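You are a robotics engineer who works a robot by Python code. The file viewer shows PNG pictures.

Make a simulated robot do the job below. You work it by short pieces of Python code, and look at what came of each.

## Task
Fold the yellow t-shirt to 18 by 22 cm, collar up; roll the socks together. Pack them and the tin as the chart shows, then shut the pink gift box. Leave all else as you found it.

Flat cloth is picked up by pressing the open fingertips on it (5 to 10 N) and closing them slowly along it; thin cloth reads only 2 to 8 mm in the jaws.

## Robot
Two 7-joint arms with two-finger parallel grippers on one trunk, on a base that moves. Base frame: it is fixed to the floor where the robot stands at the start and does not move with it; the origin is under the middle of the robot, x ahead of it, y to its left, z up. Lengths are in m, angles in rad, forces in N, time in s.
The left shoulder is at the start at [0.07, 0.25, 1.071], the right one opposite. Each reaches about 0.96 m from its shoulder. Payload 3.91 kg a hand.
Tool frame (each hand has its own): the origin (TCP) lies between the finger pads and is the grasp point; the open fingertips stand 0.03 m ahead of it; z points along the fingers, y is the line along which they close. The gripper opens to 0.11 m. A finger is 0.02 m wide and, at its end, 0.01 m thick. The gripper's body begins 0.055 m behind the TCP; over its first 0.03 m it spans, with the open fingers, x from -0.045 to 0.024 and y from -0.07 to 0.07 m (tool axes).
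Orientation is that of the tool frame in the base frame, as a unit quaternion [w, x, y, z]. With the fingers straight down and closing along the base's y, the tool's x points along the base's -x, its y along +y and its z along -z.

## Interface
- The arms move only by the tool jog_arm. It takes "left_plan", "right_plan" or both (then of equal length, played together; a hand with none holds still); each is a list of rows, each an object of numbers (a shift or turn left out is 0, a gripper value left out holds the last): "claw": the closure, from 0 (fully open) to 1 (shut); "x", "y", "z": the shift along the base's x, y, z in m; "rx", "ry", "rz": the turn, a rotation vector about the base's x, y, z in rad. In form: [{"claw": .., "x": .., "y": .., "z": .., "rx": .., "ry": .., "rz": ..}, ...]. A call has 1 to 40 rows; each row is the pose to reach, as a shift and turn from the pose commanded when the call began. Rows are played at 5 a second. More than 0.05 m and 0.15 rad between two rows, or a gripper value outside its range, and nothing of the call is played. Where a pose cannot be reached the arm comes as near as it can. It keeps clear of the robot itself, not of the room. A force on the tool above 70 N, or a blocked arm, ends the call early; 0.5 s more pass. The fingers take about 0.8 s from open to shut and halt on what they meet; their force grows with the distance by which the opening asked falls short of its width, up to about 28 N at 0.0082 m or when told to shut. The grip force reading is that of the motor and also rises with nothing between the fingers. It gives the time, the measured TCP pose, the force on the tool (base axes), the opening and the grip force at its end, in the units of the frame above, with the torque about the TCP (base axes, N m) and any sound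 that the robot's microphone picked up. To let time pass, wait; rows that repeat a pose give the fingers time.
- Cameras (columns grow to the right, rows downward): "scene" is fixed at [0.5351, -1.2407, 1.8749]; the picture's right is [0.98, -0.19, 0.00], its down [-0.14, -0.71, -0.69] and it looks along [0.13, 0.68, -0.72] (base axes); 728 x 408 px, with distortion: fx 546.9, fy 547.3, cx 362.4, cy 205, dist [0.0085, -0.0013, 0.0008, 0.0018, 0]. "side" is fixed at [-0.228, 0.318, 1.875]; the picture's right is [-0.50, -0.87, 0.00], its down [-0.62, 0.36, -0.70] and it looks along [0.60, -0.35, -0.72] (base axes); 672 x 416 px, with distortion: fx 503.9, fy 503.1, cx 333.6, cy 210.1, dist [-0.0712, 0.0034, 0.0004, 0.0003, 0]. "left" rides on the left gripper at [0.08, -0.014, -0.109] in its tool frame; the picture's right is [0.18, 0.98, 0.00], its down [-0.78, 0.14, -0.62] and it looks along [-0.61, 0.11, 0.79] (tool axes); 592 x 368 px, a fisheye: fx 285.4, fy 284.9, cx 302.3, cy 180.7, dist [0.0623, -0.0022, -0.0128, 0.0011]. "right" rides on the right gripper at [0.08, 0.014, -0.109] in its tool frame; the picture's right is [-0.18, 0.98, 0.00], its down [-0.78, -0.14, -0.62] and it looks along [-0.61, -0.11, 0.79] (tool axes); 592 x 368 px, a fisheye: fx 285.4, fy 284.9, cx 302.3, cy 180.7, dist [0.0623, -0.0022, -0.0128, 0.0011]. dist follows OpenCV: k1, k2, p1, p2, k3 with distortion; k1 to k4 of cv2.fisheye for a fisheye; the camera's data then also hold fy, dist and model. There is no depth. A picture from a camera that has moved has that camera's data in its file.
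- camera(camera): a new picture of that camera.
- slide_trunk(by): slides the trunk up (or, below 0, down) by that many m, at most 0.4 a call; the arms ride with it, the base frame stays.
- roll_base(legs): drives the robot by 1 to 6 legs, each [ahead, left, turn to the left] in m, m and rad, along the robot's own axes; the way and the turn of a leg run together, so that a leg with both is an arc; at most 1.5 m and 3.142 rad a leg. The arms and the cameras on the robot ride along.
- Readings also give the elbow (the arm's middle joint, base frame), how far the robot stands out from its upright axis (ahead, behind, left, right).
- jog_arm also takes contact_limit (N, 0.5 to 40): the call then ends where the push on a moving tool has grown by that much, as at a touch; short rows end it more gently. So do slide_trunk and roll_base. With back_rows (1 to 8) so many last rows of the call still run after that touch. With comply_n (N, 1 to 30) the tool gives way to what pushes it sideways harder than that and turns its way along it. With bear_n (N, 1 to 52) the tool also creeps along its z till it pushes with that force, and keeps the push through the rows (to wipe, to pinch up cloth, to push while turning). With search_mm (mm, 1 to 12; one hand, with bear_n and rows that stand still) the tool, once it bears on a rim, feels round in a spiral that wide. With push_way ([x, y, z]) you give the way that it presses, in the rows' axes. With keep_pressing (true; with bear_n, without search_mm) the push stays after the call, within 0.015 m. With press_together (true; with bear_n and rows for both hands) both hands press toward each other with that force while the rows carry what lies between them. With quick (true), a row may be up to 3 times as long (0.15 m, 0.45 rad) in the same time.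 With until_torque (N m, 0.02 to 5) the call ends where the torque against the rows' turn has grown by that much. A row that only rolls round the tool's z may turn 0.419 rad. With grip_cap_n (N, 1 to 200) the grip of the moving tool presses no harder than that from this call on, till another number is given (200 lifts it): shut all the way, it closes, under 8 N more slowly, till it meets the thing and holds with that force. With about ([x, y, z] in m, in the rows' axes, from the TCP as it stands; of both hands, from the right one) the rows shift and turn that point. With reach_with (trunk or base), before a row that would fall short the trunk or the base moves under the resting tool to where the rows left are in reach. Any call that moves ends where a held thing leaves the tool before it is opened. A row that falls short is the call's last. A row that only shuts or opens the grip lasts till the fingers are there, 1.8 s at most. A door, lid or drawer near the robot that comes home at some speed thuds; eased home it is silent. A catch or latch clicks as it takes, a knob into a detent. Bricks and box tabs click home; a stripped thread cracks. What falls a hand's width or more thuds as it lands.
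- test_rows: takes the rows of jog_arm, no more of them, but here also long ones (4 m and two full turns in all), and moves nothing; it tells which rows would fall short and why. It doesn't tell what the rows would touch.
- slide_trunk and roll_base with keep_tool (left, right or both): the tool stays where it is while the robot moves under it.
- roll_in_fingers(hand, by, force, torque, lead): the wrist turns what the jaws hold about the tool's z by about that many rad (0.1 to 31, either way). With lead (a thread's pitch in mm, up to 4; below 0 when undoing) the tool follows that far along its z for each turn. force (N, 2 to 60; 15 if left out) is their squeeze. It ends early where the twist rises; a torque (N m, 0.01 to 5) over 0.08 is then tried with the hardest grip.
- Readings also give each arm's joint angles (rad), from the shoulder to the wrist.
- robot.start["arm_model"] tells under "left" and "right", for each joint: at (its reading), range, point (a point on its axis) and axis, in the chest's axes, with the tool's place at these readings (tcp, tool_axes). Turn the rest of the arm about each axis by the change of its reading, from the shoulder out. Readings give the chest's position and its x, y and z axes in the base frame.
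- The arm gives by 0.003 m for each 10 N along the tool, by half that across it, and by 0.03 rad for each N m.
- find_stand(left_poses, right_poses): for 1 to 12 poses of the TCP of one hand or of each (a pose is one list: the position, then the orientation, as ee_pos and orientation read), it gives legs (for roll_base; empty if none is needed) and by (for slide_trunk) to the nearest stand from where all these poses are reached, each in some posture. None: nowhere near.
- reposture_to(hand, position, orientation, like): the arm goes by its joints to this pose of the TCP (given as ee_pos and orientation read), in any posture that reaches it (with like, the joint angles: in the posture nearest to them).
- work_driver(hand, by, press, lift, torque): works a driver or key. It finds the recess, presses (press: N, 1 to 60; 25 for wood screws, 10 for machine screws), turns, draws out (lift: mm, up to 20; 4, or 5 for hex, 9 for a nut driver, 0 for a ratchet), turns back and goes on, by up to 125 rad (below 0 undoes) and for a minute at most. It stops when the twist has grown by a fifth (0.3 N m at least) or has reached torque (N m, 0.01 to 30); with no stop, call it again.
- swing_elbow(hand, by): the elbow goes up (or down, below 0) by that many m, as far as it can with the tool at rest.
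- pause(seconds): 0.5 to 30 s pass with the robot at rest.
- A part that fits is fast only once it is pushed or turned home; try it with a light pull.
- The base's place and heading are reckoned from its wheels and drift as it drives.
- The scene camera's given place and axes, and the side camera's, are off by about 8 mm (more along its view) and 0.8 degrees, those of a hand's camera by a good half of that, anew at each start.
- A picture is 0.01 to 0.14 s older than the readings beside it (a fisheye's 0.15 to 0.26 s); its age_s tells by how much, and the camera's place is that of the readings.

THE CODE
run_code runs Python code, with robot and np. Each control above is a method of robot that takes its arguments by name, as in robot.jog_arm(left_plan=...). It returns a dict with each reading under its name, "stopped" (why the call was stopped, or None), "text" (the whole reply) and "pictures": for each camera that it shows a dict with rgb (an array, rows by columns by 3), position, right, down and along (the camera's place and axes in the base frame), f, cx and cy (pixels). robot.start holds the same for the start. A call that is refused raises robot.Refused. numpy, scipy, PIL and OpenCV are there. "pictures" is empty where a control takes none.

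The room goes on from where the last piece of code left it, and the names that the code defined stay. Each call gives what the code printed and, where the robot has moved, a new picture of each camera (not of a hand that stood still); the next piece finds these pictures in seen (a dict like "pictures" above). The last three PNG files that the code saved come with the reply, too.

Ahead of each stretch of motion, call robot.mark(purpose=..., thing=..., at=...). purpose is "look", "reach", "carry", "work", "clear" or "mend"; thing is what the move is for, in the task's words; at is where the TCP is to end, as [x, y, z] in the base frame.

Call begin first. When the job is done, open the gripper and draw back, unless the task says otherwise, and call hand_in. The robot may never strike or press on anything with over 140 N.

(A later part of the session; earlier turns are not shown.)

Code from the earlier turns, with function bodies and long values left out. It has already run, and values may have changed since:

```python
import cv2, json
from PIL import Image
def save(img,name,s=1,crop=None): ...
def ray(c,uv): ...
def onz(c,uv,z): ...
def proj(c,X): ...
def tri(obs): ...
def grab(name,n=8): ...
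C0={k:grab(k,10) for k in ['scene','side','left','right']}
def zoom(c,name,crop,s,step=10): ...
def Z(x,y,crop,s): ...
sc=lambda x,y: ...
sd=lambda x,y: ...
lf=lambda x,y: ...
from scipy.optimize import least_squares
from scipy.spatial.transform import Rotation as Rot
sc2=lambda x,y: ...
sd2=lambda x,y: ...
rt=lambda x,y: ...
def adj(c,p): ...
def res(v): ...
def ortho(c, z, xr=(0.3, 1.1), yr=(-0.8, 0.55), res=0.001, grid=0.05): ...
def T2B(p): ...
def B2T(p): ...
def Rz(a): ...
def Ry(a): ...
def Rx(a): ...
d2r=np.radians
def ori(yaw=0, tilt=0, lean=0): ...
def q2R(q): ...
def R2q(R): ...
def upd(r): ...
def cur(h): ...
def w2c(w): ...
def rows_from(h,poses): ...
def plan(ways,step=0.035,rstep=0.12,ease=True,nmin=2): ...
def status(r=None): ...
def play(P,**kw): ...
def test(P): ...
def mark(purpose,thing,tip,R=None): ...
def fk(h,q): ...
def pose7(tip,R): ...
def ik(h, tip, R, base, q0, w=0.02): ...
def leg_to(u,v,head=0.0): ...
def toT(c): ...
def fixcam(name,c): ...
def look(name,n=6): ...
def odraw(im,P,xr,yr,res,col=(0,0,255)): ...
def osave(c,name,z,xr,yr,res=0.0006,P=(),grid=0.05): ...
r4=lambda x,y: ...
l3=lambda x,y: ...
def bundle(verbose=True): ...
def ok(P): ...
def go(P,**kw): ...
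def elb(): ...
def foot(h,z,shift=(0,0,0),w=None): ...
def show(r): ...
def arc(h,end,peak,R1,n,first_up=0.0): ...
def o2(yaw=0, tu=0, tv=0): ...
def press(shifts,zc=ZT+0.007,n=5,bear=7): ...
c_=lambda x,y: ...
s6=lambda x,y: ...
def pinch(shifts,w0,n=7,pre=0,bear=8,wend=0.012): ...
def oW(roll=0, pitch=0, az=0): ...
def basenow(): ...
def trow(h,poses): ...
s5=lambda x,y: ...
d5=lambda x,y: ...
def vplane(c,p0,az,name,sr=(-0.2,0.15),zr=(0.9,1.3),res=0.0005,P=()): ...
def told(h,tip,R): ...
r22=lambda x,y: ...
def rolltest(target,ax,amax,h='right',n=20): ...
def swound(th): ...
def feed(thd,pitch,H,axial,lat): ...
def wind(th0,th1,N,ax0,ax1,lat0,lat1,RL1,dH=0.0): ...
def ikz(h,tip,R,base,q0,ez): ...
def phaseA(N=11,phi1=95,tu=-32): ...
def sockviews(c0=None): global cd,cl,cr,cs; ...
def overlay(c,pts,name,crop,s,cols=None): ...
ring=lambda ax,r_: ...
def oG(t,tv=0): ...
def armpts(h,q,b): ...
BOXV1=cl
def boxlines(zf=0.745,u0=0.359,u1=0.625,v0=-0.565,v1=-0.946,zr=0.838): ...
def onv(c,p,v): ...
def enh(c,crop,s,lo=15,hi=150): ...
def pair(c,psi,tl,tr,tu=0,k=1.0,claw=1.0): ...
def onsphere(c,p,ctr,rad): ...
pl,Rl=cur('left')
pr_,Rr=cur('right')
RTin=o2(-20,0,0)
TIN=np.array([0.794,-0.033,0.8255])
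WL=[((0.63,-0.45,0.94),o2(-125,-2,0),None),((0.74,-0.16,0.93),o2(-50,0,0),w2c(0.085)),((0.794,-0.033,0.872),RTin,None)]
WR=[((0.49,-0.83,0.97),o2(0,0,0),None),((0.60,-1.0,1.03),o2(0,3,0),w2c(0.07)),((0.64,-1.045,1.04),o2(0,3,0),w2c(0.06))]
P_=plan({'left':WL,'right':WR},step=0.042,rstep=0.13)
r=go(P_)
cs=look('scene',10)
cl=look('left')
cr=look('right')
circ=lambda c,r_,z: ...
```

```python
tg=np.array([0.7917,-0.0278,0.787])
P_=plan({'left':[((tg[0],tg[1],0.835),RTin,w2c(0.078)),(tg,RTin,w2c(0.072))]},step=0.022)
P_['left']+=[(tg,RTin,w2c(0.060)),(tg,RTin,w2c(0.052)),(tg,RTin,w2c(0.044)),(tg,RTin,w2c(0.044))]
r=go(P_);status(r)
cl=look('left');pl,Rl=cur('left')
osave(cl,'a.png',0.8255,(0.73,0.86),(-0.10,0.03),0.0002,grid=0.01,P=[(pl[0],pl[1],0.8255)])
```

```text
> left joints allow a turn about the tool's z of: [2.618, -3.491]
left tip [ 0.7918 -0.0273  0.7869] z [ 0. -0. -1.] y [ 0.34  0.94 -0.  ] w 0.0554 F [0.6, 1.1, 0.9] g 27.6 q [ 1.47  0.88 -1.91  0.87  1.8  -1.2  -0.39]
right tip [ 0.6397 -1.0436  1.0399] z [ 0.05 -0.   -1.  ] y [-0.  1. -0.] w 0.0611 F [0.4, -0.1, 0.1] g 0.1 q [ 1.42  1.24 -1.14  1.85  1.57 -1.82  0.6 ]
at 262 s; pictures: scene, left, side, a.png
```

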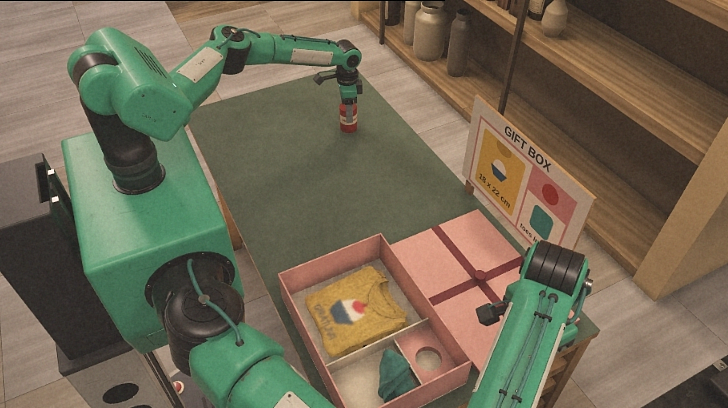

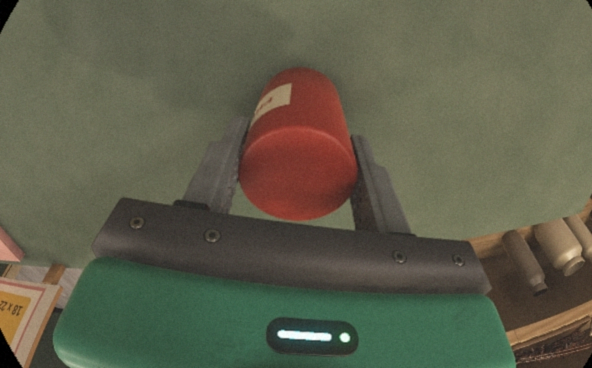

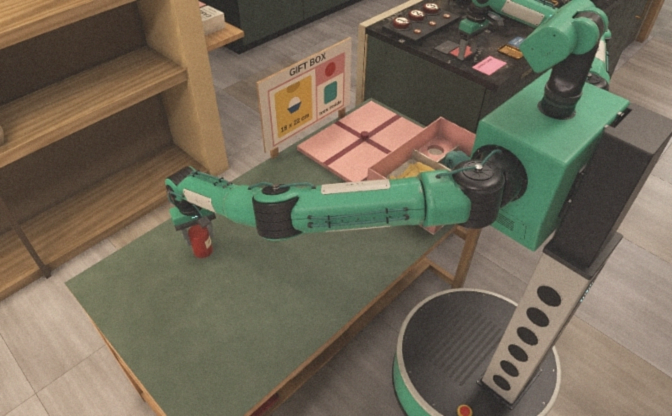

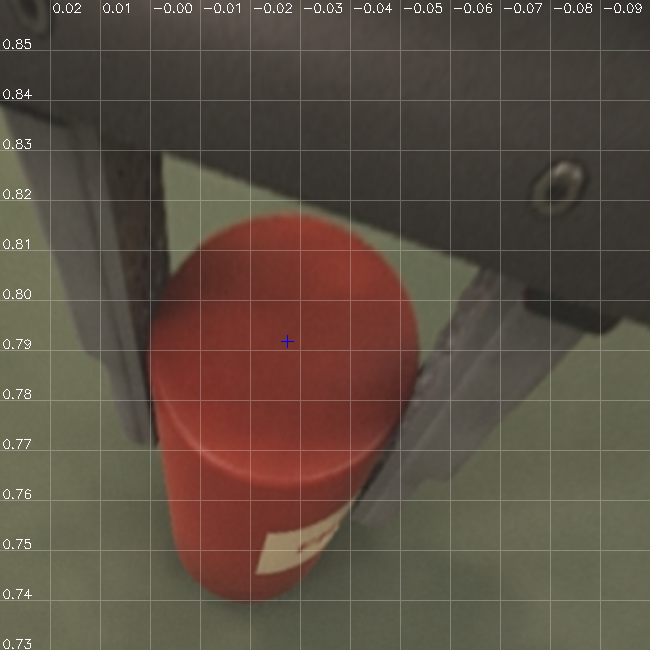

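```python
HOLE=np.array([0.582,-0.871])
RH=o2(-20,0,0)
WL=[((0.788,-0.04,0.84),RTin,None),((0.70,-0.35,0.925),RH,None),((0.605,-0.70,0.925),RH,None),((0.582,-0.858,0.895),RH,None),((HOLE[0]-0.001,HOLE[1],0.84),RH,None)]
P_=plan({'left':WL},step=0.04,rstep=0.13);print(len(P_['left']))
mark('carry','tin',(HOLE[0],HOLE[1],0.79),RH)
r=go(P_);status(r);elb()
cs=look('scene');cd=look('side');cl=look('left');pl,Rl=cur('left')
osave(cl,'a.png',0.759,(0.50,0.65),(-0.95,-0.79),0.0002,grid=0.01,P=[(pl[0],pl[1],0.759)]+circ(pl,0.0278,0.759)[::3])
zoom(cs,'b.png',(370,290,480,400),8)
```

```text
26
  > left joints allow a turn about the tool's z of: [4.014, -1.745]
left tip [ 0.5809 -0.871   0.84  ] z [-0.  0. -1.] y [ 0.34  0.94 -0.  ] w 0.0554 F [0.5, 0.6, -1.7] g 27.0 q [ 1.57 -0.36 -1.88  1.18  1.69 -1.28  1.18]
right tip [ 0.6398 -1.045   1.0393] z [ 0.05 -0.   -1.  ] y [-0.  1. -0.] w 0.0611 F [0.5, -0.2, 0.2] g 0.1 q [ 1.42  1.23 -1.14  1.85  1.57 -1.82  0.6 ]
elbows [ 0.5436 -0.513   1.1661] [ 0.3244 -1.2254  1.158 ] chest z 1.1715
at 268 s; pictures: scene, left, side, a.png, b.png
```

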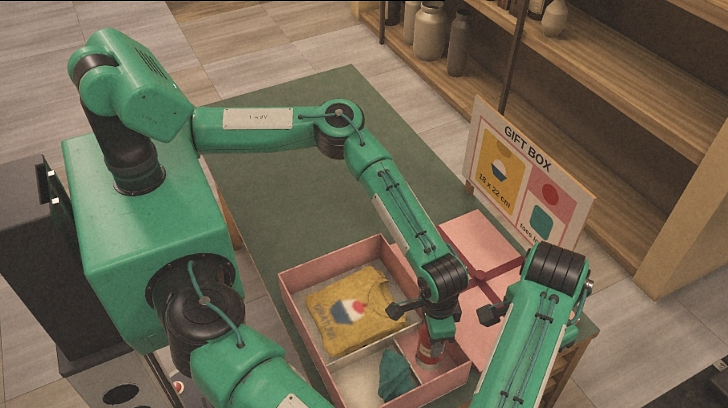

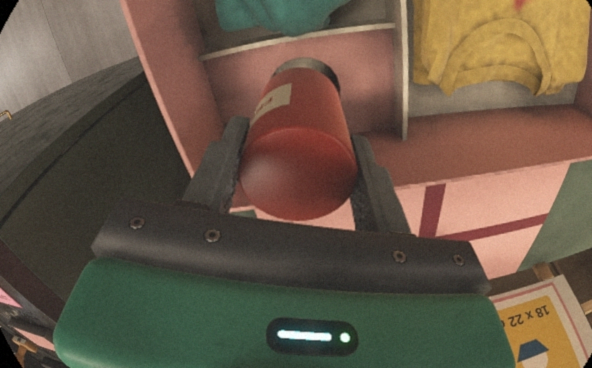

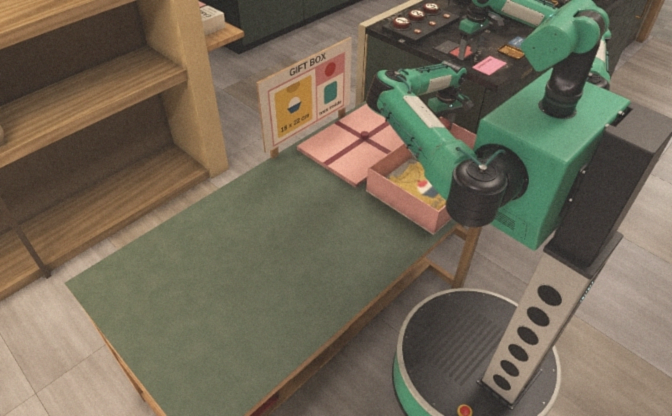

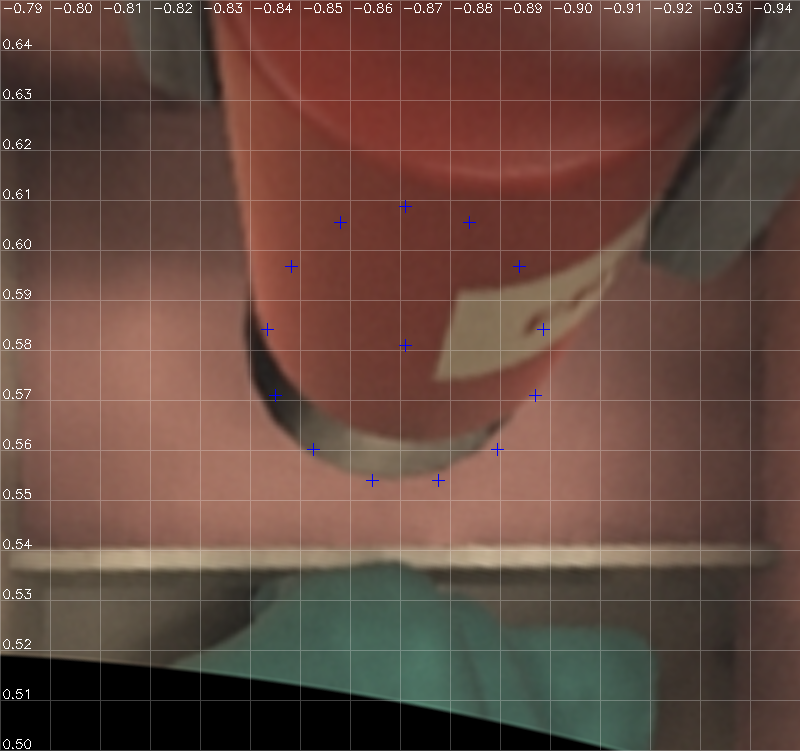

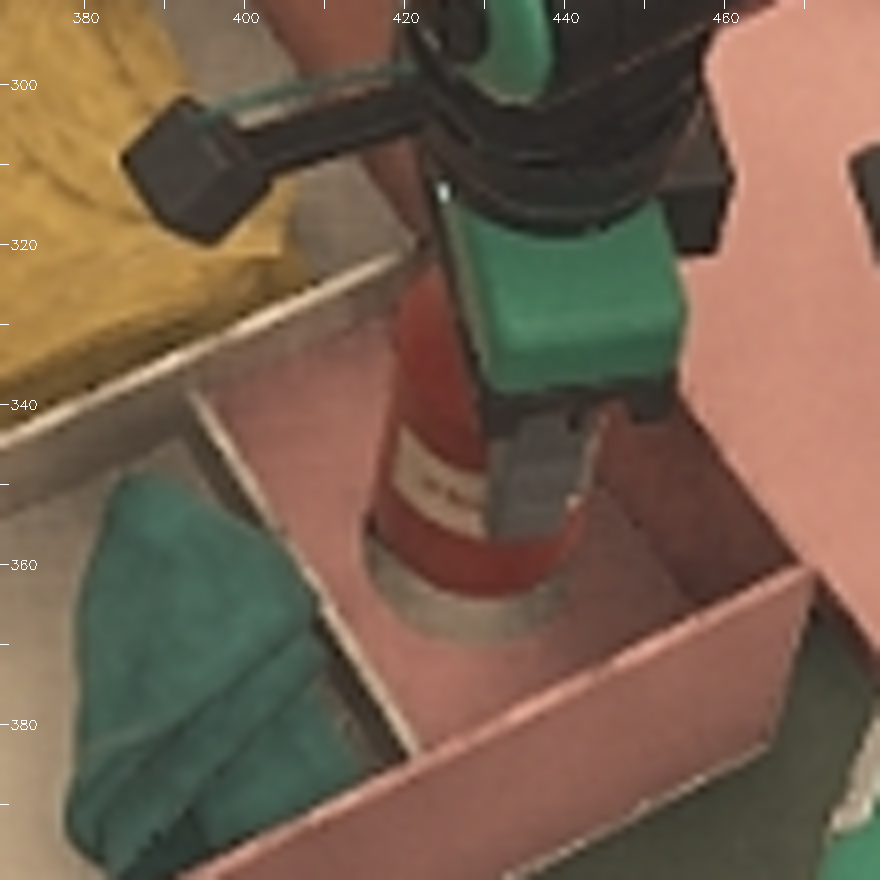

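```python
def opx(pp,xr,yr,res): return np.array([(xr[1]-y*res,yr[1]-x*res) for x,y in pp])
def fitc(Q,r_=None):
    f=(lambda c:np.linalg.norm(Q-c[:2],axis=1)-(c[2] if r_ is None else r_));s_=least_squares(f,np.r_[Q.mean(0)+[0.02,0],0.03]);return np.round(s_.x,4),np.abs(s_.fun).max()
hq=opx([(247,300),(244,325),(248,365),(264,405),(290,438),(330,465),(390,477),(440,470),(480,450),(503,425)],(0.5,0.65),(-0.95,-0.79),0.0002)
print('hole',fitc(hq),fitc(hq,0.0295))
tq=opx([(252,310),(266,352),(295,395),(340,427),(400,441),(450,439),(495,422),(530,394)],(0.5,0.65),(-0.95,-0.79),0.0002)
zb=pl[2]-0.0455;o=cl['position'];k=(o[2]-zb)/(o[2]-0.759);tq=o[:2]+(tq-o[:2])*k
print('tin foot',fitc(tq),fitc(tq,0.0275),pl,o)
osave(BOXV1,'a.png',0.759,(0.53,0.64),(-0.93,-0.82),0.0002,grid=0.01)
```

```text
hole (array([ 0.5839, -0.8682,  0.0295]), np.float64(0.0002838544407194228)) (array([ 0.5839, -0.8683,  0.03  ]), np.float64(0.0002677647046606252))
tin foot (array([ 0.5792, -0.8698,  0.0276]), np.float64(0.0002960897397298705)) (array([ 0.5791, -0.8698,  0.03  ]), np.float64(0.0003085877389526724)) [ 0.5809 -0.871   0.84  ] [ 0.501  -0.8555  0.98  ]
at 268 s; pictures: a.png
```

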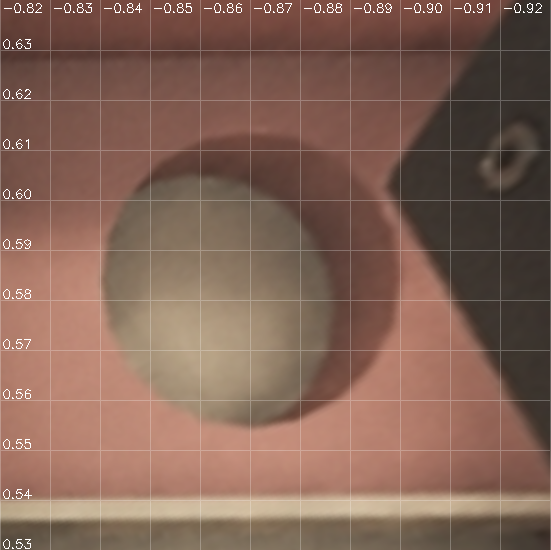

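```python
p0,R_0=cur('left');xy=p0[:2]+np.array([0.0044,0.0015])
PL=[((p0[0]+0.003,p0[1]+0.001,0.831),R_0,None)]+[((xy[0],xy[1],z),R_0,None) for z in(0.821,0.813,0.808,0.803,0.799,0.795,0.792,0.790,0.788,0.786)]
PL=[(np.array(p),R,c) for p,R,c in PL]
r=go({'left':PL},contact_limit=5);status(r)
cl=look('left');cs=look('scene')
zoom(cs,'b.png',(370,290,480,400),8)
Image.fromarray(enh(cl,(200,10,420,220),4,10,190)).save('a.png')
```

```text
STOPPED stopped in row 10 (left hand): the force on the tool changed by as much as was asked; the commanded pose now lies on the row's line, as far along as the tool got
  > left joints allow a turn about the tool's z of: [4.014, -1.745]
  > stopped in row 10 (left hand): the force on the tool changed by as much as was asked; the commanded pose now lies on the row's line, as far along as the tool got
STOPPED stopped in row 10 (left hand): the force on the tool changed by as much as was asked; the commanded pose now lies on the row's line, as far along as the tool got
left tip [ 0.5849 -0.8698  0.7925] z [-0.  0. -1.] y [ 0.34  0.94 -0.  ] w 0.0554 F [0.0, 0.1, -1.7] g 27.6 q [ 1.48 -0.37 -1.93  1.13  1.64 -1.24  1.16]
right tip [ 0.6398 -1.0451  1.0392] z [ 0.05 -0.   -1.  ] y [-0.  1. -0.] w 0.0611 F [0.6, 0.0, 0.0] g 0.0 q [ 1.42  1.23 -1.14  1.85  1.57 -1.82  0.6 ]
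at 271 s; pictures: scene, left, side, b.png, a.png
```

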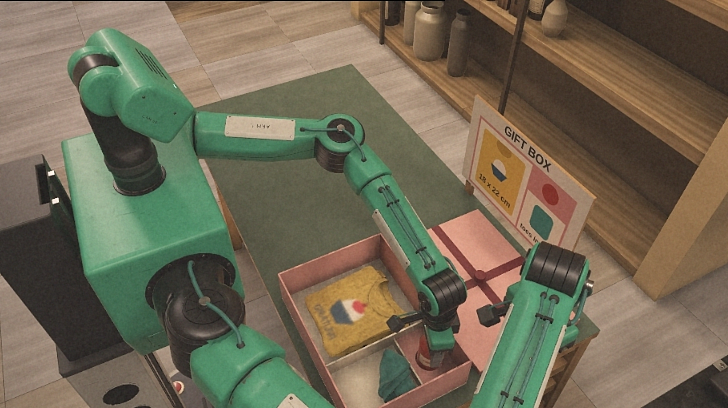

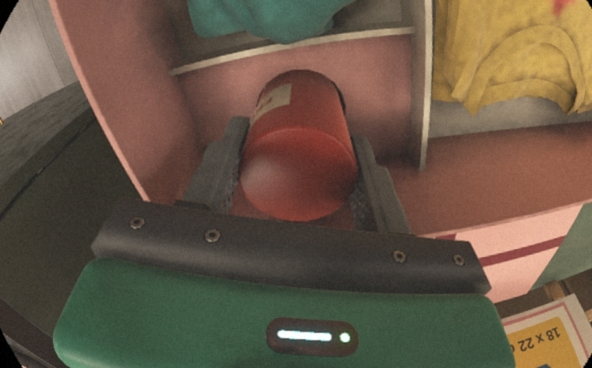

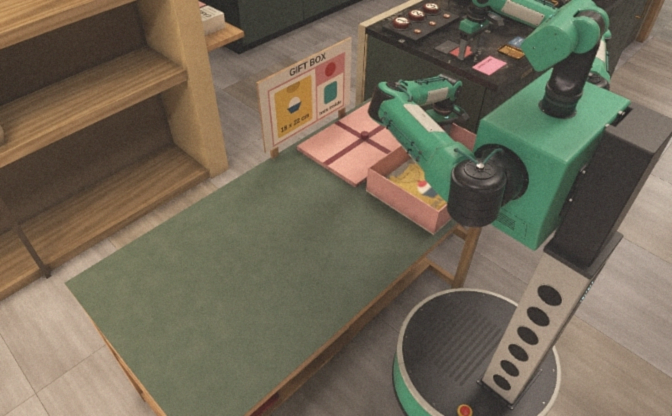

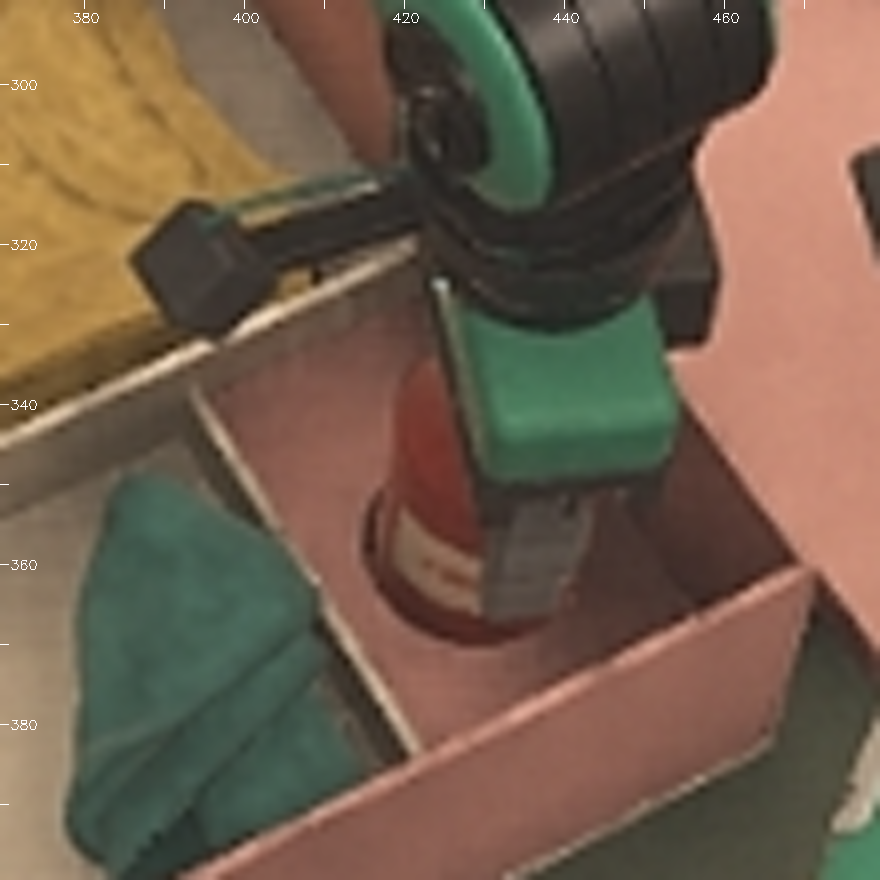

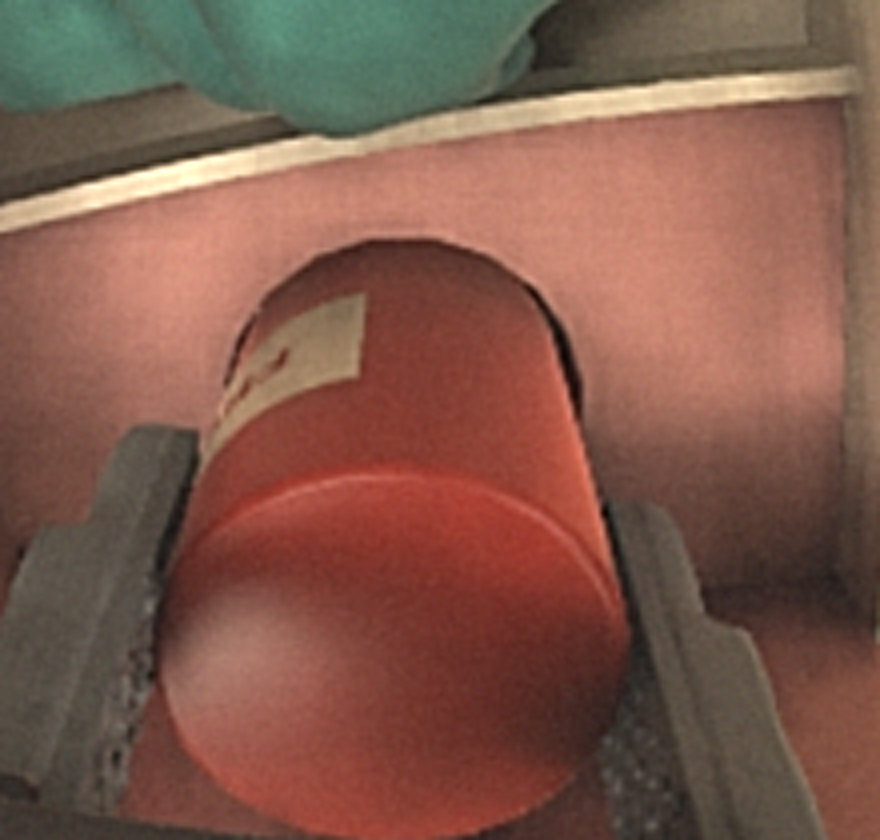

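```python
p0,R_0=cur('left');pr_,Rr=cur('right');dn=np.array([0,0,-0.0008])
PL=[(p0+dn,R_0,w2c(0.050)),(p0+dn,R_0,w2c(0.062)),(p0+dn,R_0,w2c(0.072)),(p0+np.array([0,0,0.012]),R_0,w2c(0.074)),(p0+np.array([0,0,0.035]),R_0,w2c(0.074)),(p0+np.array([-0.001,0.001,0.058]),R_0,w2c(0.074))]
mark('clear','tin',(0.50,-0.40,0.96))
r=go({'left':PL})
RK=o2(0,0,0)
WL=[((0.575,-0.84,0.915),o2(-25,0,0),None),((0.545,-0.66,0.955),o2(-55,0,0),None),((0.505,-0.46,0.955),o2(-85,0,-3),None),((0.495,-0.41,0.93),o2(-90,0,-5),None)]
WR=[((0.655,-1.045,1.04),o2(0,3,0),None),((0.73,-0.99,1.01),o2(0,2,0),None),((0.80,-0.81,0.93),RK,None),((0.809,-0.742,0.85),RK,w2c(0.055))]
P_=plan({'left':WL,'right':WR},step=0.04,rstep=0.13);print(len(P_['left']))
mark('reach','lid of the pink gift box',(0.809,-0.742,0.758),RK)
if r is not None and not r['stopped']: r=go(P_)
status(r);elb()
cs=look('scene',10);cd=look('side',10);cl=look('left');cr=look('right');pr_,Rr=cur('right')
osave(cr,'a.png',0.778,(0.75,0.87),(-0.80,-0.68),0.0002,grid=0.01,P=[(pr_[0],pr_[1],0.778)])
osave(cl,'b.png',0.838,(0.32,0.68),(-0.98,-0.52),0.0005,grid=0.02)
```

```text
> left joints allow a turn about the tool's z of: [4.014, -1.745]
16
  > left joints allow a turn about the tool's z of: [2.793, -3.142]
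  > right joints allow a turn about the tool's z of: [2.269, -3.84]
left tip [ 0.4956 -0.4105  0.9294] z [ 0.   -0.09 -1.  ] y [ 1. -0.  0.] w 0.0723 F [0.0, 0.4, 0.2] g 0.1 q [ 1.74  0.98 -1.83  2.4   1.55 -1.33 -0.17]
right tip [ 0.8094 -0.7412  0.851 ] z [-0. -0. -1.] y [-0.  1. -0.] w 0.0541 F [0.6, -0.1, 0.1] g 0.1 q [ 1.29  0.4  -1.34  1.24  1.28 -1.59  0.81]
elbows [ 0.4115 -0.0321  1.2067] [ 0.5372 -0.9928  1.0712] chest z 1.172
at 277 s; pictures: scene, right, left, side, a.png, b.png
```

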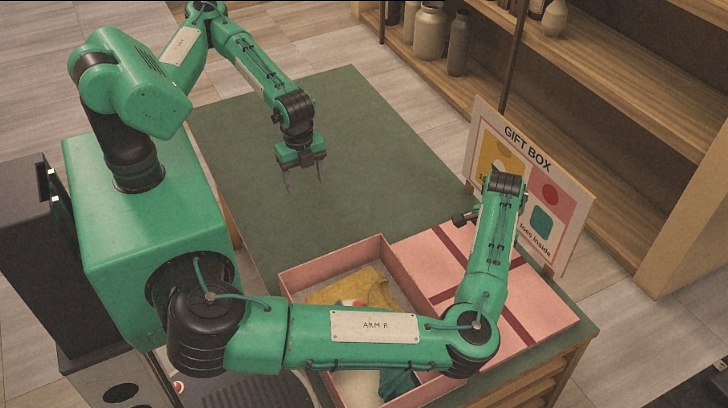

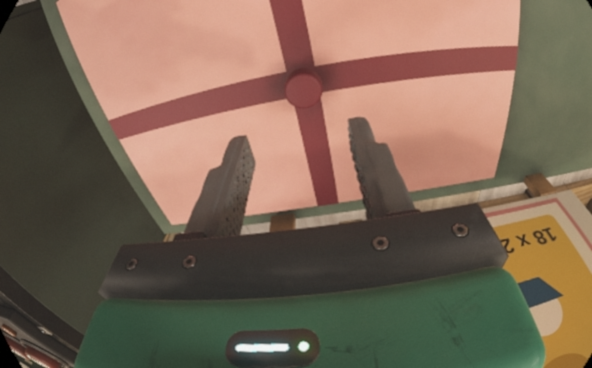

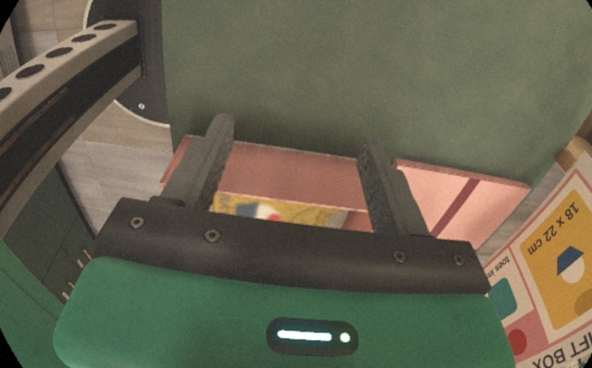

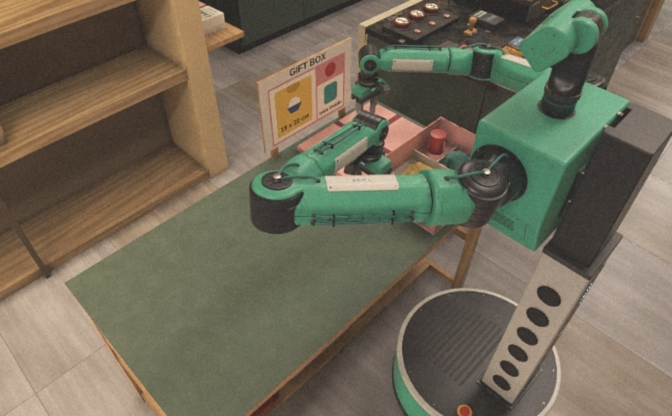

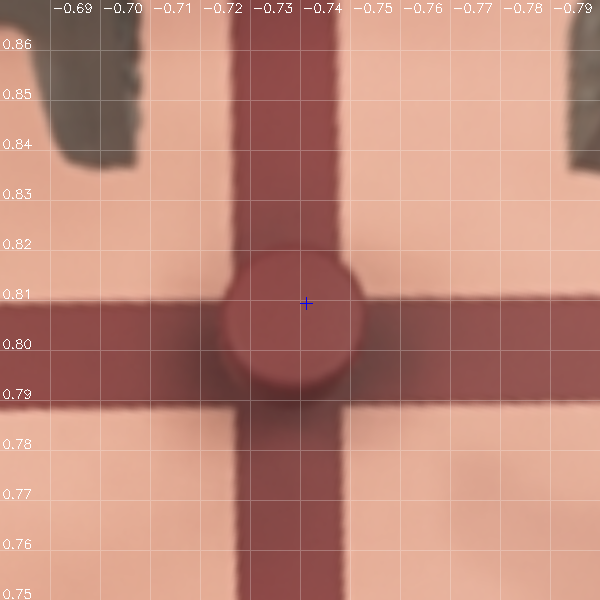

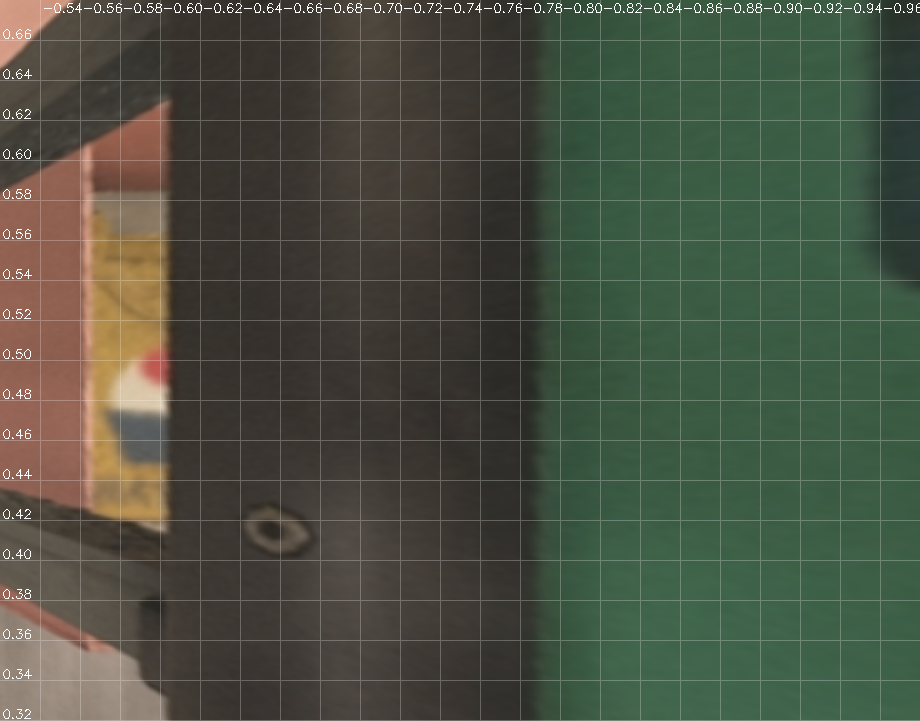

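```python
from scipy.ndimage import map_coordinates,gaussian_filter1d
def prof(c,z,axis,pos,rng,half=0.014,n=15):
    ts=np.arange(-half,half,0.0002);out=[]
    im=c['rgb'].astype(float)
    for s_ in np.linspace(rng[0],rng[1],n):
        X=np.zeros((len(ts),3));X[:,2]=z;X[:,axis]=pos+ts;X[:,1-axis]=s_
        uv=np.array(proj(c,X)).reshape(-1,2)
        out.append(np.array([map_coordinates(im[...,k],[uv[:,1],uv[:,0]],order=3,mode='nearest') for k in range(3)]).T)
    return pos+ts,np.mean(out,0)
def edge(c,z,axis,pos,rng,half=0.012):
    t,p=prof(c,z,axis,pos,rng,half);g=np.gradient(gaussian_filter1d(p[:,0],3));return round(t[g.argmax()],4),round(t[g.argmin()],4)
S0=fixcam('scene',sc) if 'rgb' in sc else None
for nm,c in(('start',S0),('now',cs)):
    print(nm,'(rise,fall of red)')
    for lab,z,ax_,pos,rngs in[('lid left',0.754,1,-0.545,[(0.70,0.74),(0.89,0.93)]),('lid right',0.754,1,-0.946,[(0.76,0.79),(0.89,0.93)]),('lid far',0.754,0,0.95,[(-0.56,-0.59),(-0.89,-0.93)]),
        ('box left',0.838,1,-0.562,[(0.38,0.42),(0.56,0.60)]),('box right',0.838,1,-0.949,[(0.44,0.47),(0.56,0.60)]),('box near',0.838,0,0.358,[(-0.58,-0.61),(-0.87,-0.91)]),('box far',0.838,0,0.628,[(-0.59,-0.63),(-0.88,-0.92)])]:
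        print('  ',lab,[edge(c,z,ax_,pos,rg) for rg in rngs])
print('right cam')
for lab,z,ax_,pos,rngs in[('lid left',0.754,1,-0.539,[(0.75,0.79),(0.89,0.93)]),('lid right',0.754,1,-0.94,[(0.75,0.79),(0.89,0.93)]),('lid far',0.754,0,0.95,[(-0.56,-0.60),(-0.89,-0.93)]),('ribbon v',0.754,0,0.81,[(-0.56,-0.60),(-0.88,-0.92)])]:
    print('  ',lab,[edge(cr,z,ax_,pos,rg,0.018) for rg in rngs])
osave(S0,'a.png',0.838,(0.32,0.68),(-0.98,-0.52),0.0005,grid=0.02)
```

```text
Traceback (most recent call last):
  File "code100", line 12, in <module>
    S0=fixcam('scene',sc) if 'rgb' in sc else None
                             ^^^^^^^^^^^
TypeError: argument of type 'function' is not iterable
at 277 s; pictures: none, as the robot has not moved
```

```python
print(type(C0),list(C0.keys()) if isinstance(C0,dict) else '')
S0=fixcam('scene',robot.start['pictures']['scene']) if not(isinstance(C0,dict) and 'scene' in C0) else fixcam('scene',C0['scene'])
for nm,c in(('start',S0),('now',cs)):
    print(nm,'(rise,fall of red)')
    for lab,z,ax_,pos,rngs in[('lid left',0.754,1,-0.545,[(0.70,0.74),(0.89,0.93)]),('lid right',0.754,1,-0.946,[(0.76,0.79),(0.89,0.93)]),('lid far',0.754,0,0.95,[(-0.56,-0.59),(-0.89,-0.93)]),
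        ('box left',0.838,1,-0.562,[(0.38,0.42),(0.56,0.60)]),('box right',0.838,1,-0.949,[(0.44,0.47),(0.56,0.60)]),('box near',0.838,0,0.358,[(-0.58,-0.61),(-0.87,-0.91)]),('box far',0.838,0,0.628,[(-0.59,-0.63),(-0.88,-0.92)])]:
        print('  ',lab,[tuple(map(float,edge(c,z,ax_,pos,rg))) for rg in rngs])
print('right cam')
for lab,z,ax_,pos,rngs in[('lid left',0.754,1,-0.539,[(0.75,0.79),(0.89,0.93)]),('lid right',0.754,1,-0.94,[(0.75,0.79),(0.89,0.93)]),('lid far',0.754,0,0.95,[(-0.56,-0.60),(-0.89,-0.93)]),('ribbon v',0.754,0,0.81,[(-0.56,-0.60),(-0.88,-0.92)])]:
    print('  ',lab,[tuple(map(float,edge(cr,z,ax_,pos,rg,0.018))) for rg in rngs])
osave(S0,'a.png',0.838,(0.32,0.68),(-0.98,-0.52),0.0005,grid=0.02)
```

```text
<class 'dict'> ['scene', 'side', 'left', 'right']
start (rise,fall of red)
   lid left [(-0.5502, -0.545), (-0.549, -0.5438)]
   lid right [(-0.947, -0.9434), (-0.946, -0.942)]
   lid far [(0.9604, 0.9488), (0.9568, 0.9526)]
   box left [(-0.5646, -0.5602), (-0.564, -0.5594)]
   box right [(-0.9512, -0.9542), (-0.9506, -0.9468)]
   box near [(0.3548, 0.3584), (0.3562, 0.3594)]
   box far [(0.6256, 0.6294), (0.6272, 0.6304)]
now (rise,fall of red)
   lid left [(-0.5398, -0.545), (-0.549, -0.5434)]
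   lid right [(-0.947, -0.9432), (-0.9462, -0.942)]
   lid far [(0.9598, 0.9492), (0.9568, 0.9526)]
   box left [(-0.5646, -0.5602), (-0.5642, -0.5598)]
   box right [(-0.951, -0.9472), (-0.9416, -0.9464)]
   box near [(0.3548, 0.3586), (0.3564, 0.3598)]
   box far [(0.6256, 0.6294), (0.6176, 0.6298)]
right cam
   lid left [(-0.5298, -0.537), (-0.5262, -0.5354)]
   lid right [(-0.9414, -0.9486), (-0.9398, -0.9552)]
   lid far [(0.9654, 0.9488), (0.9678, 0.9526)]
   ribbon v [(0.8174, 0.7936), (0.8212, 0.7974)]
at 277 s; pictures: a.png
```

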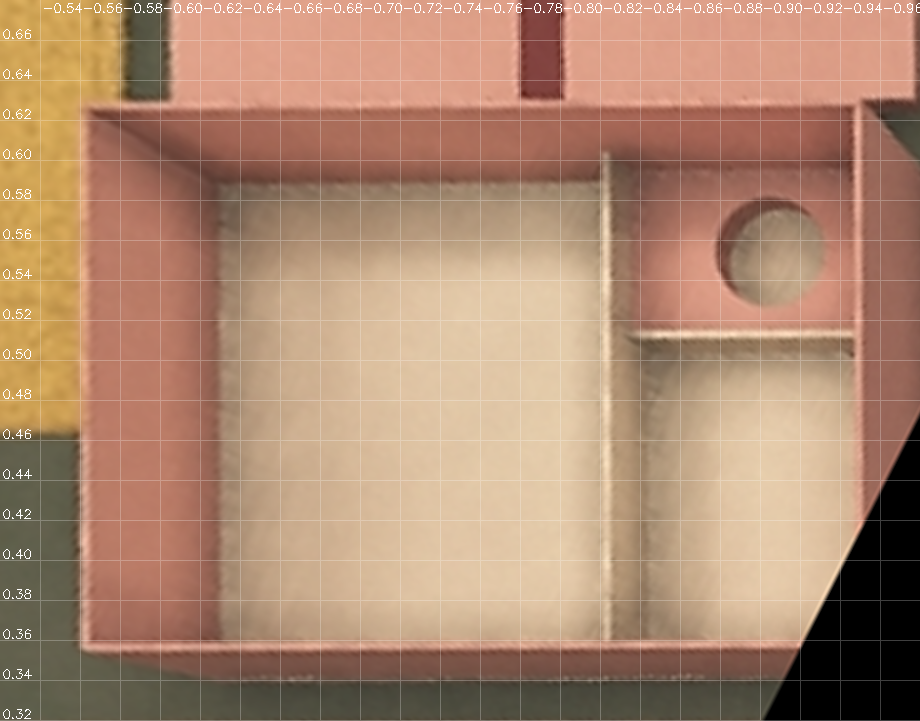

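```python
kn=np.array([0.8072,-0.7387,0.7585])
P_=plan({'right':[((kn[0],kn[1],0.80),RK,w2c(0.048)),(kn,RK,w2c(0.042))]},step=0.024)
P_['right']+=[(kn,RK,w2c(0.033)),(kn,RK,w2c(0.025)),(kn,RK,w2c(0.016)),(kn,RK,w2c(0.016))]
r=go(P_);status(r)
cr=look('right');pk,Rk=cur('right')
print([tuple(map(float,edge(cr,0.754,0,0.81,rg,0.018))) for rg in[(-0.60,-0.63),(-0.86,-0.89)]],[tuple(map(float,edge(cr,0.754,1,-0.739,rg,0.018))) for rg in[(0.735,0.76)]])
```

```text
> right joints allow a turn about the tool's z of: [2.269, -3.665]
left tip [ 0.4957 -0.4105  0.9293] z [ 0.   -0.09 -1.  ] y [ 1. -0.  0.] w 0.0723 F [0.1, 0.7, 0.2] g 0.1 q [ 1.74  0.98 -1.83  2.4   1.55 -1.33 -0.17]
right tip [ 0.8067 -0.7389  0.7581] z [-0. -0. -1.] y [-0.  1. -0.] w 0.0289 F [1.5, 0.0, 0.1] g 27.6 q [ 1.18  0.36 -1.39  1.15  1.22 -1.45  0.77]
[(0.8186, 0.7942), (0.8218, 0.7974)] [(-0.728, -0.7524)]
at 280 s; pictures: scene, right, side
```

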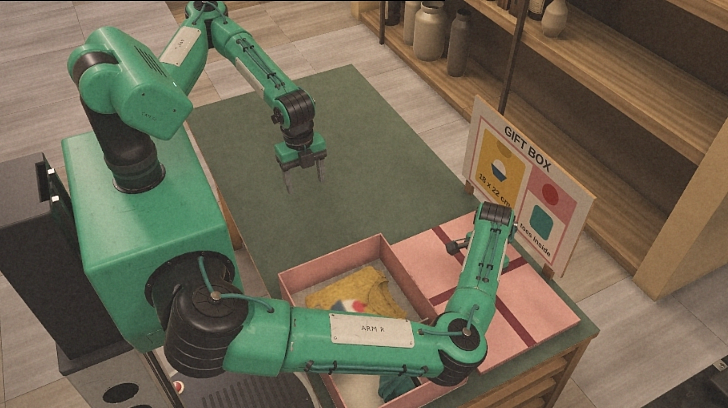

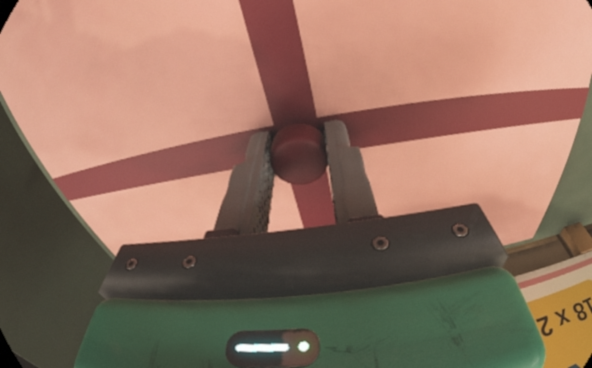

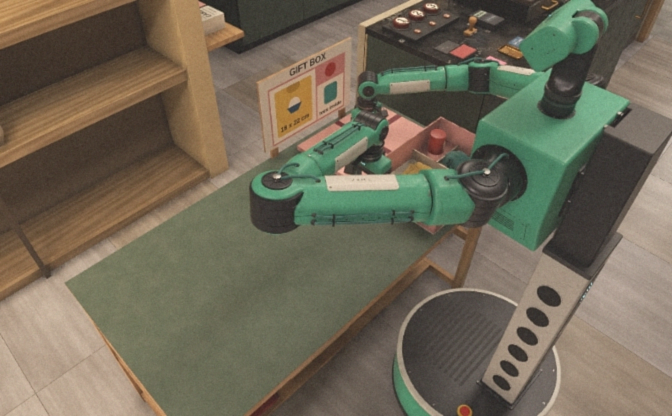

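```python
RL2=Rz(d2r(-0.4))@RK
dst=pk[:2]+np.array([-0.3155,-0.0100])
W=[((pk[0]-0.004,pk[1],0.80),RK,None),((pk[0]-0.012,pk[1],0.868),RK,None),((pk[0]-0.05,pk[1]-0.002,0.897),RK,None),((0.58,dst[1]+0.002,0.897),RL2,None),((dst[0]+0.012,dst[1],0.884),RL2,None),((dst[0],dst[1],0.866),RL2,None)]
P_=plan({'right':W},step=0.024);print(len(P_['right']))
mark('carry','lid of the pink gift box',(dst[0],dst[1],0.846),RL2)
r=go(P_);status(r);elb()
cs=look('scene',12);cd=look('side',12);cl=look('left',10);cr=look('right')
p1,R1_=cur('right');zl=0.754+p1[2]-pk[2];print('lid top z',zl,'yaw',np.degrees(Rot.from_matrix(R1_@Rk.T).as_rotvec()))
osave(cs,'a.png',zl,(0.31,0.68),(-0.99,-0.52),0.0005,grid=0.02)
Image.fromarray(enh(cl,(130,110,440,250),4,10,220)).save('b.png')
zoom(cd,'c.png',(350,95,490,245),6)
```

```text
20
  > right joints allow a turn about the tool's z of: [1.571, -4.538]
left tip [ 0.4952 -0.4109  0.9295] z [ 0.   -0.09 -1.  ] y [ 1. -0.  0.] w 0.0723 F [0.2, 0.7, 0.1] g 0.0 q [ 1.74  0.98 -1.83  2.39  1.56 -1.33 -0.17]
right tip [ 0.4912 -0.7495  0.8662] z [ 0.  0. -1.] y [0.01 1.   0.  ] w 0.0289 F [0.4, 0.0, -2.0] g 27.9 q [ 1.12  0.75 -1.36  2.33  1.25 -1.71  1.53]
elbows [ 0.4115 -0.0321  1.2067] [ 0.452  -1.1123  1.0409] chest z 1.1717
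lid top z 0.8621000599026063 yaw [ 0.2115 -0.1449 -0.5828]
at 284 s; pictures: scene, right, side, a.png, b.png, c.png
```

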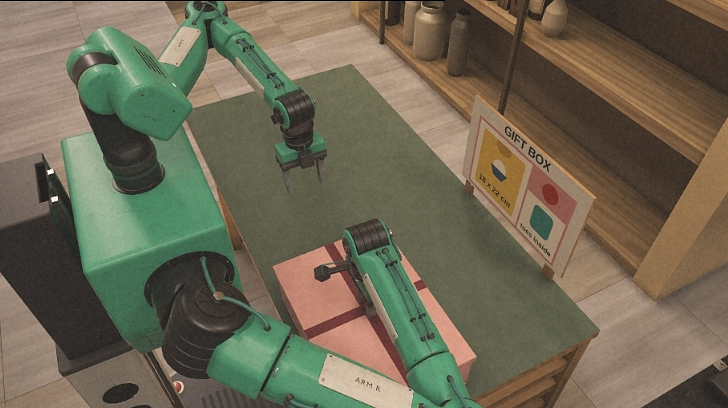

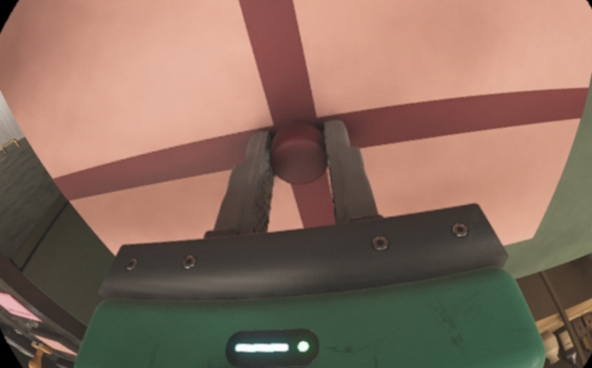

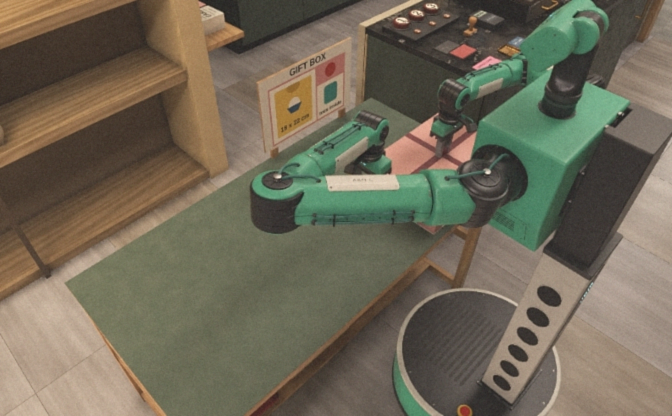

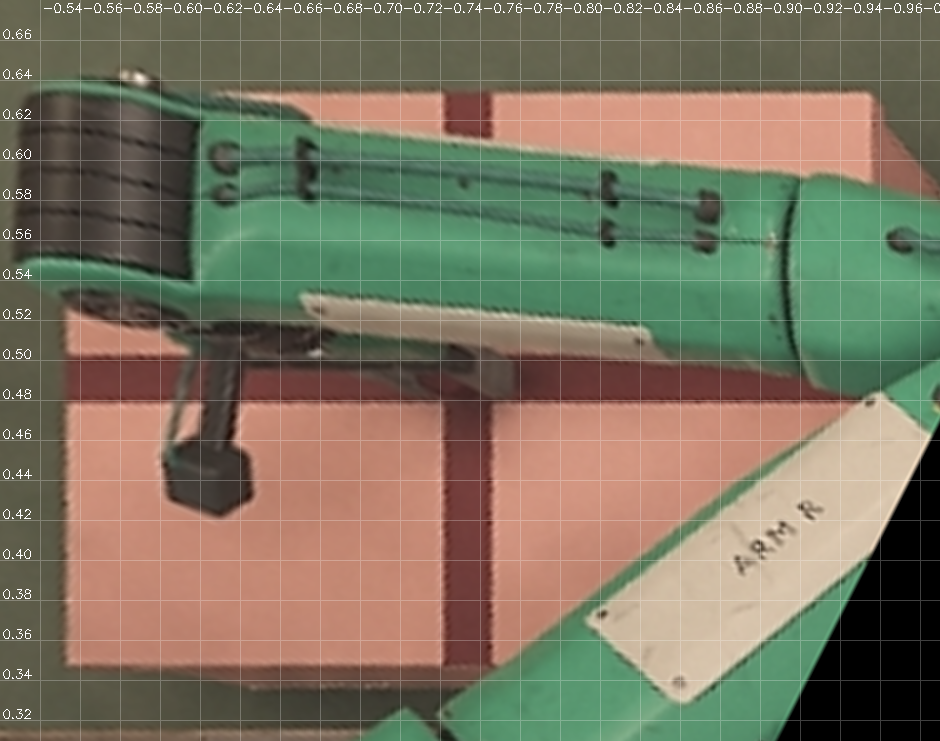

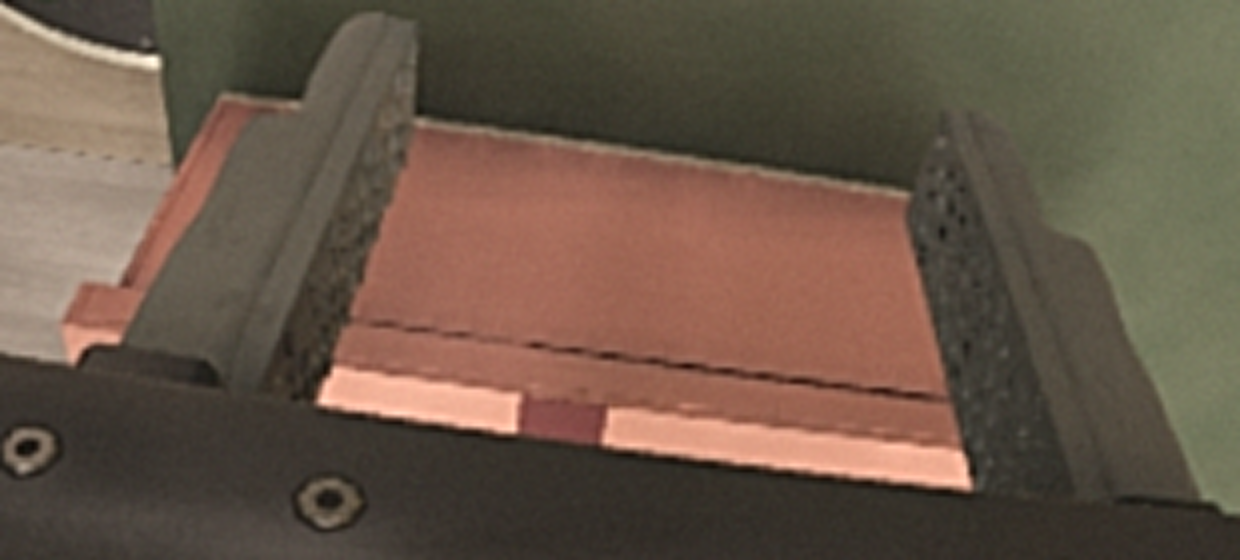

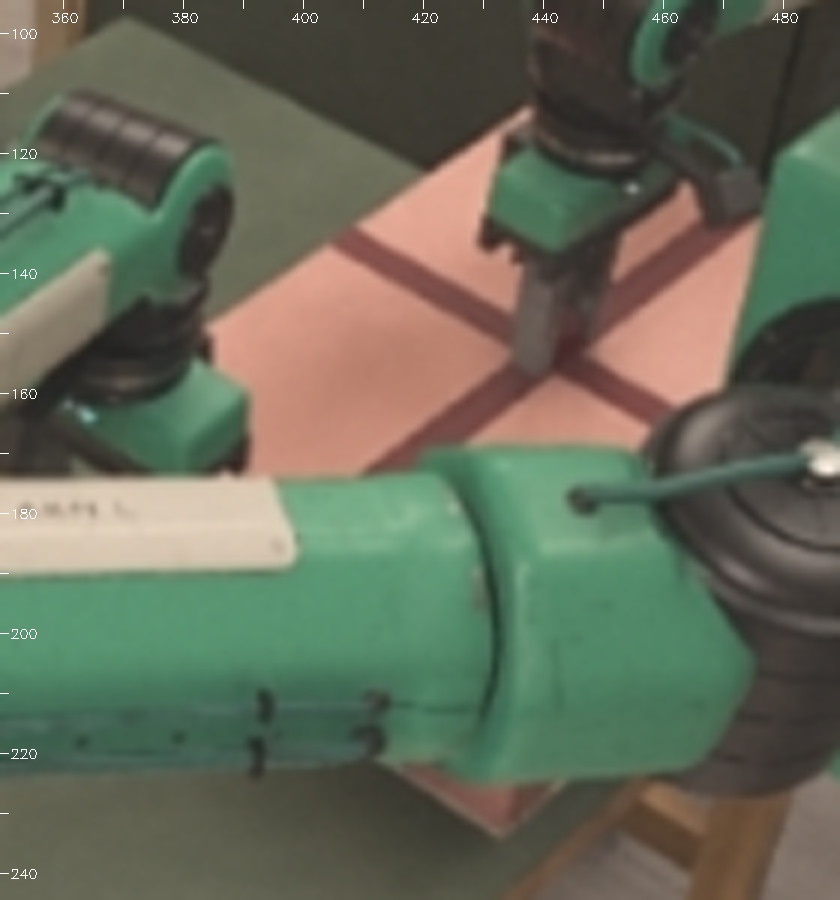

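```python
f2=lambda t:tuple(map(float,t))
for lab,ax_,pos,rngs in[('left',1,-0.553,[(0.36,0.39),(0.44,0.47)]),('right',1,-0.956,[(0.605,0.625)]),('far',0,0.634,[(-0.66,-0.70),(-0.90,-0.94)]),('near',0,0.348,[(-0.565,-0.60),(-0.69,-0.73)]),('ribbon u',1,-0.754,[(0.36,0.39),(0.44,0.47),(0.615,0.628)]),('ribbon v',0,0.49,[(-0.56,-0.59),(-0.78,-0.82)])]:
    print(lab,[f2(edge(cs,zl,ax_,pos,rg,0.016)) for rg in rngs])
print('left cam')
print('lid top edge',[f2(edge(cl,zl,1,-0.556,rg,0.008)) for rg in[(0.44,0.47),(0.55,0.58)]],'ribbon',f2(edge(cl,zl,0,0.492,(-0.56,-0.57),0.018)))
print('box foot',[f2(edge(cl,0.7425,1,-0.56,rg,0.012)) for rg in[(0.45,0.48),(0.57,0.60)]])
for nm,p,z in[('lid NL top',(63,325),zl),('lid NL low',(80,284),zl-0.0125),('box NL foot',(220,94),0.7415),('box NL rim',(118,287),0.835)]:
    print(nm,np.round(onz(cl,np.array([130,110])+(np.array(p)+0.5)/4-0.5,z),4))
```

```text
left [(-0.5484, -0.553), (-0.558, -0.5532)]
right [(-0.9554, -0.9522)]
far [(0.6278, 0.6336), (0.6304, 0.6338)]
near [(0.3478, 0.3516), (0.3478, 0.339)]
ribbon u [(-0.7416, -0.7658), (-0.7416, -0.7658), (-0.7418, -0.7658)]
ribbon v [(0.5028, 0.4788), (0.5026, 0.4788)]
left cam
lid top edge [(-0.5514, -0.5552), (-0.5516, -0.5554)] ribbon (0.5026, 0.4782)
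box foot [(-0.562, -0.5582), (-0.5616, -0.5574)]
lid NL top [ 0.3481 -0.5557  0.8621]
lid NL low [ 0.3491 -0.5516  0.8496]
box NL foot [ 0.3551 -0.5608  0.7415]
box NL rim [ 0.3527 -0.5664  0.835 ]
at 284 s; pictures: none, as the robot has not moved
```

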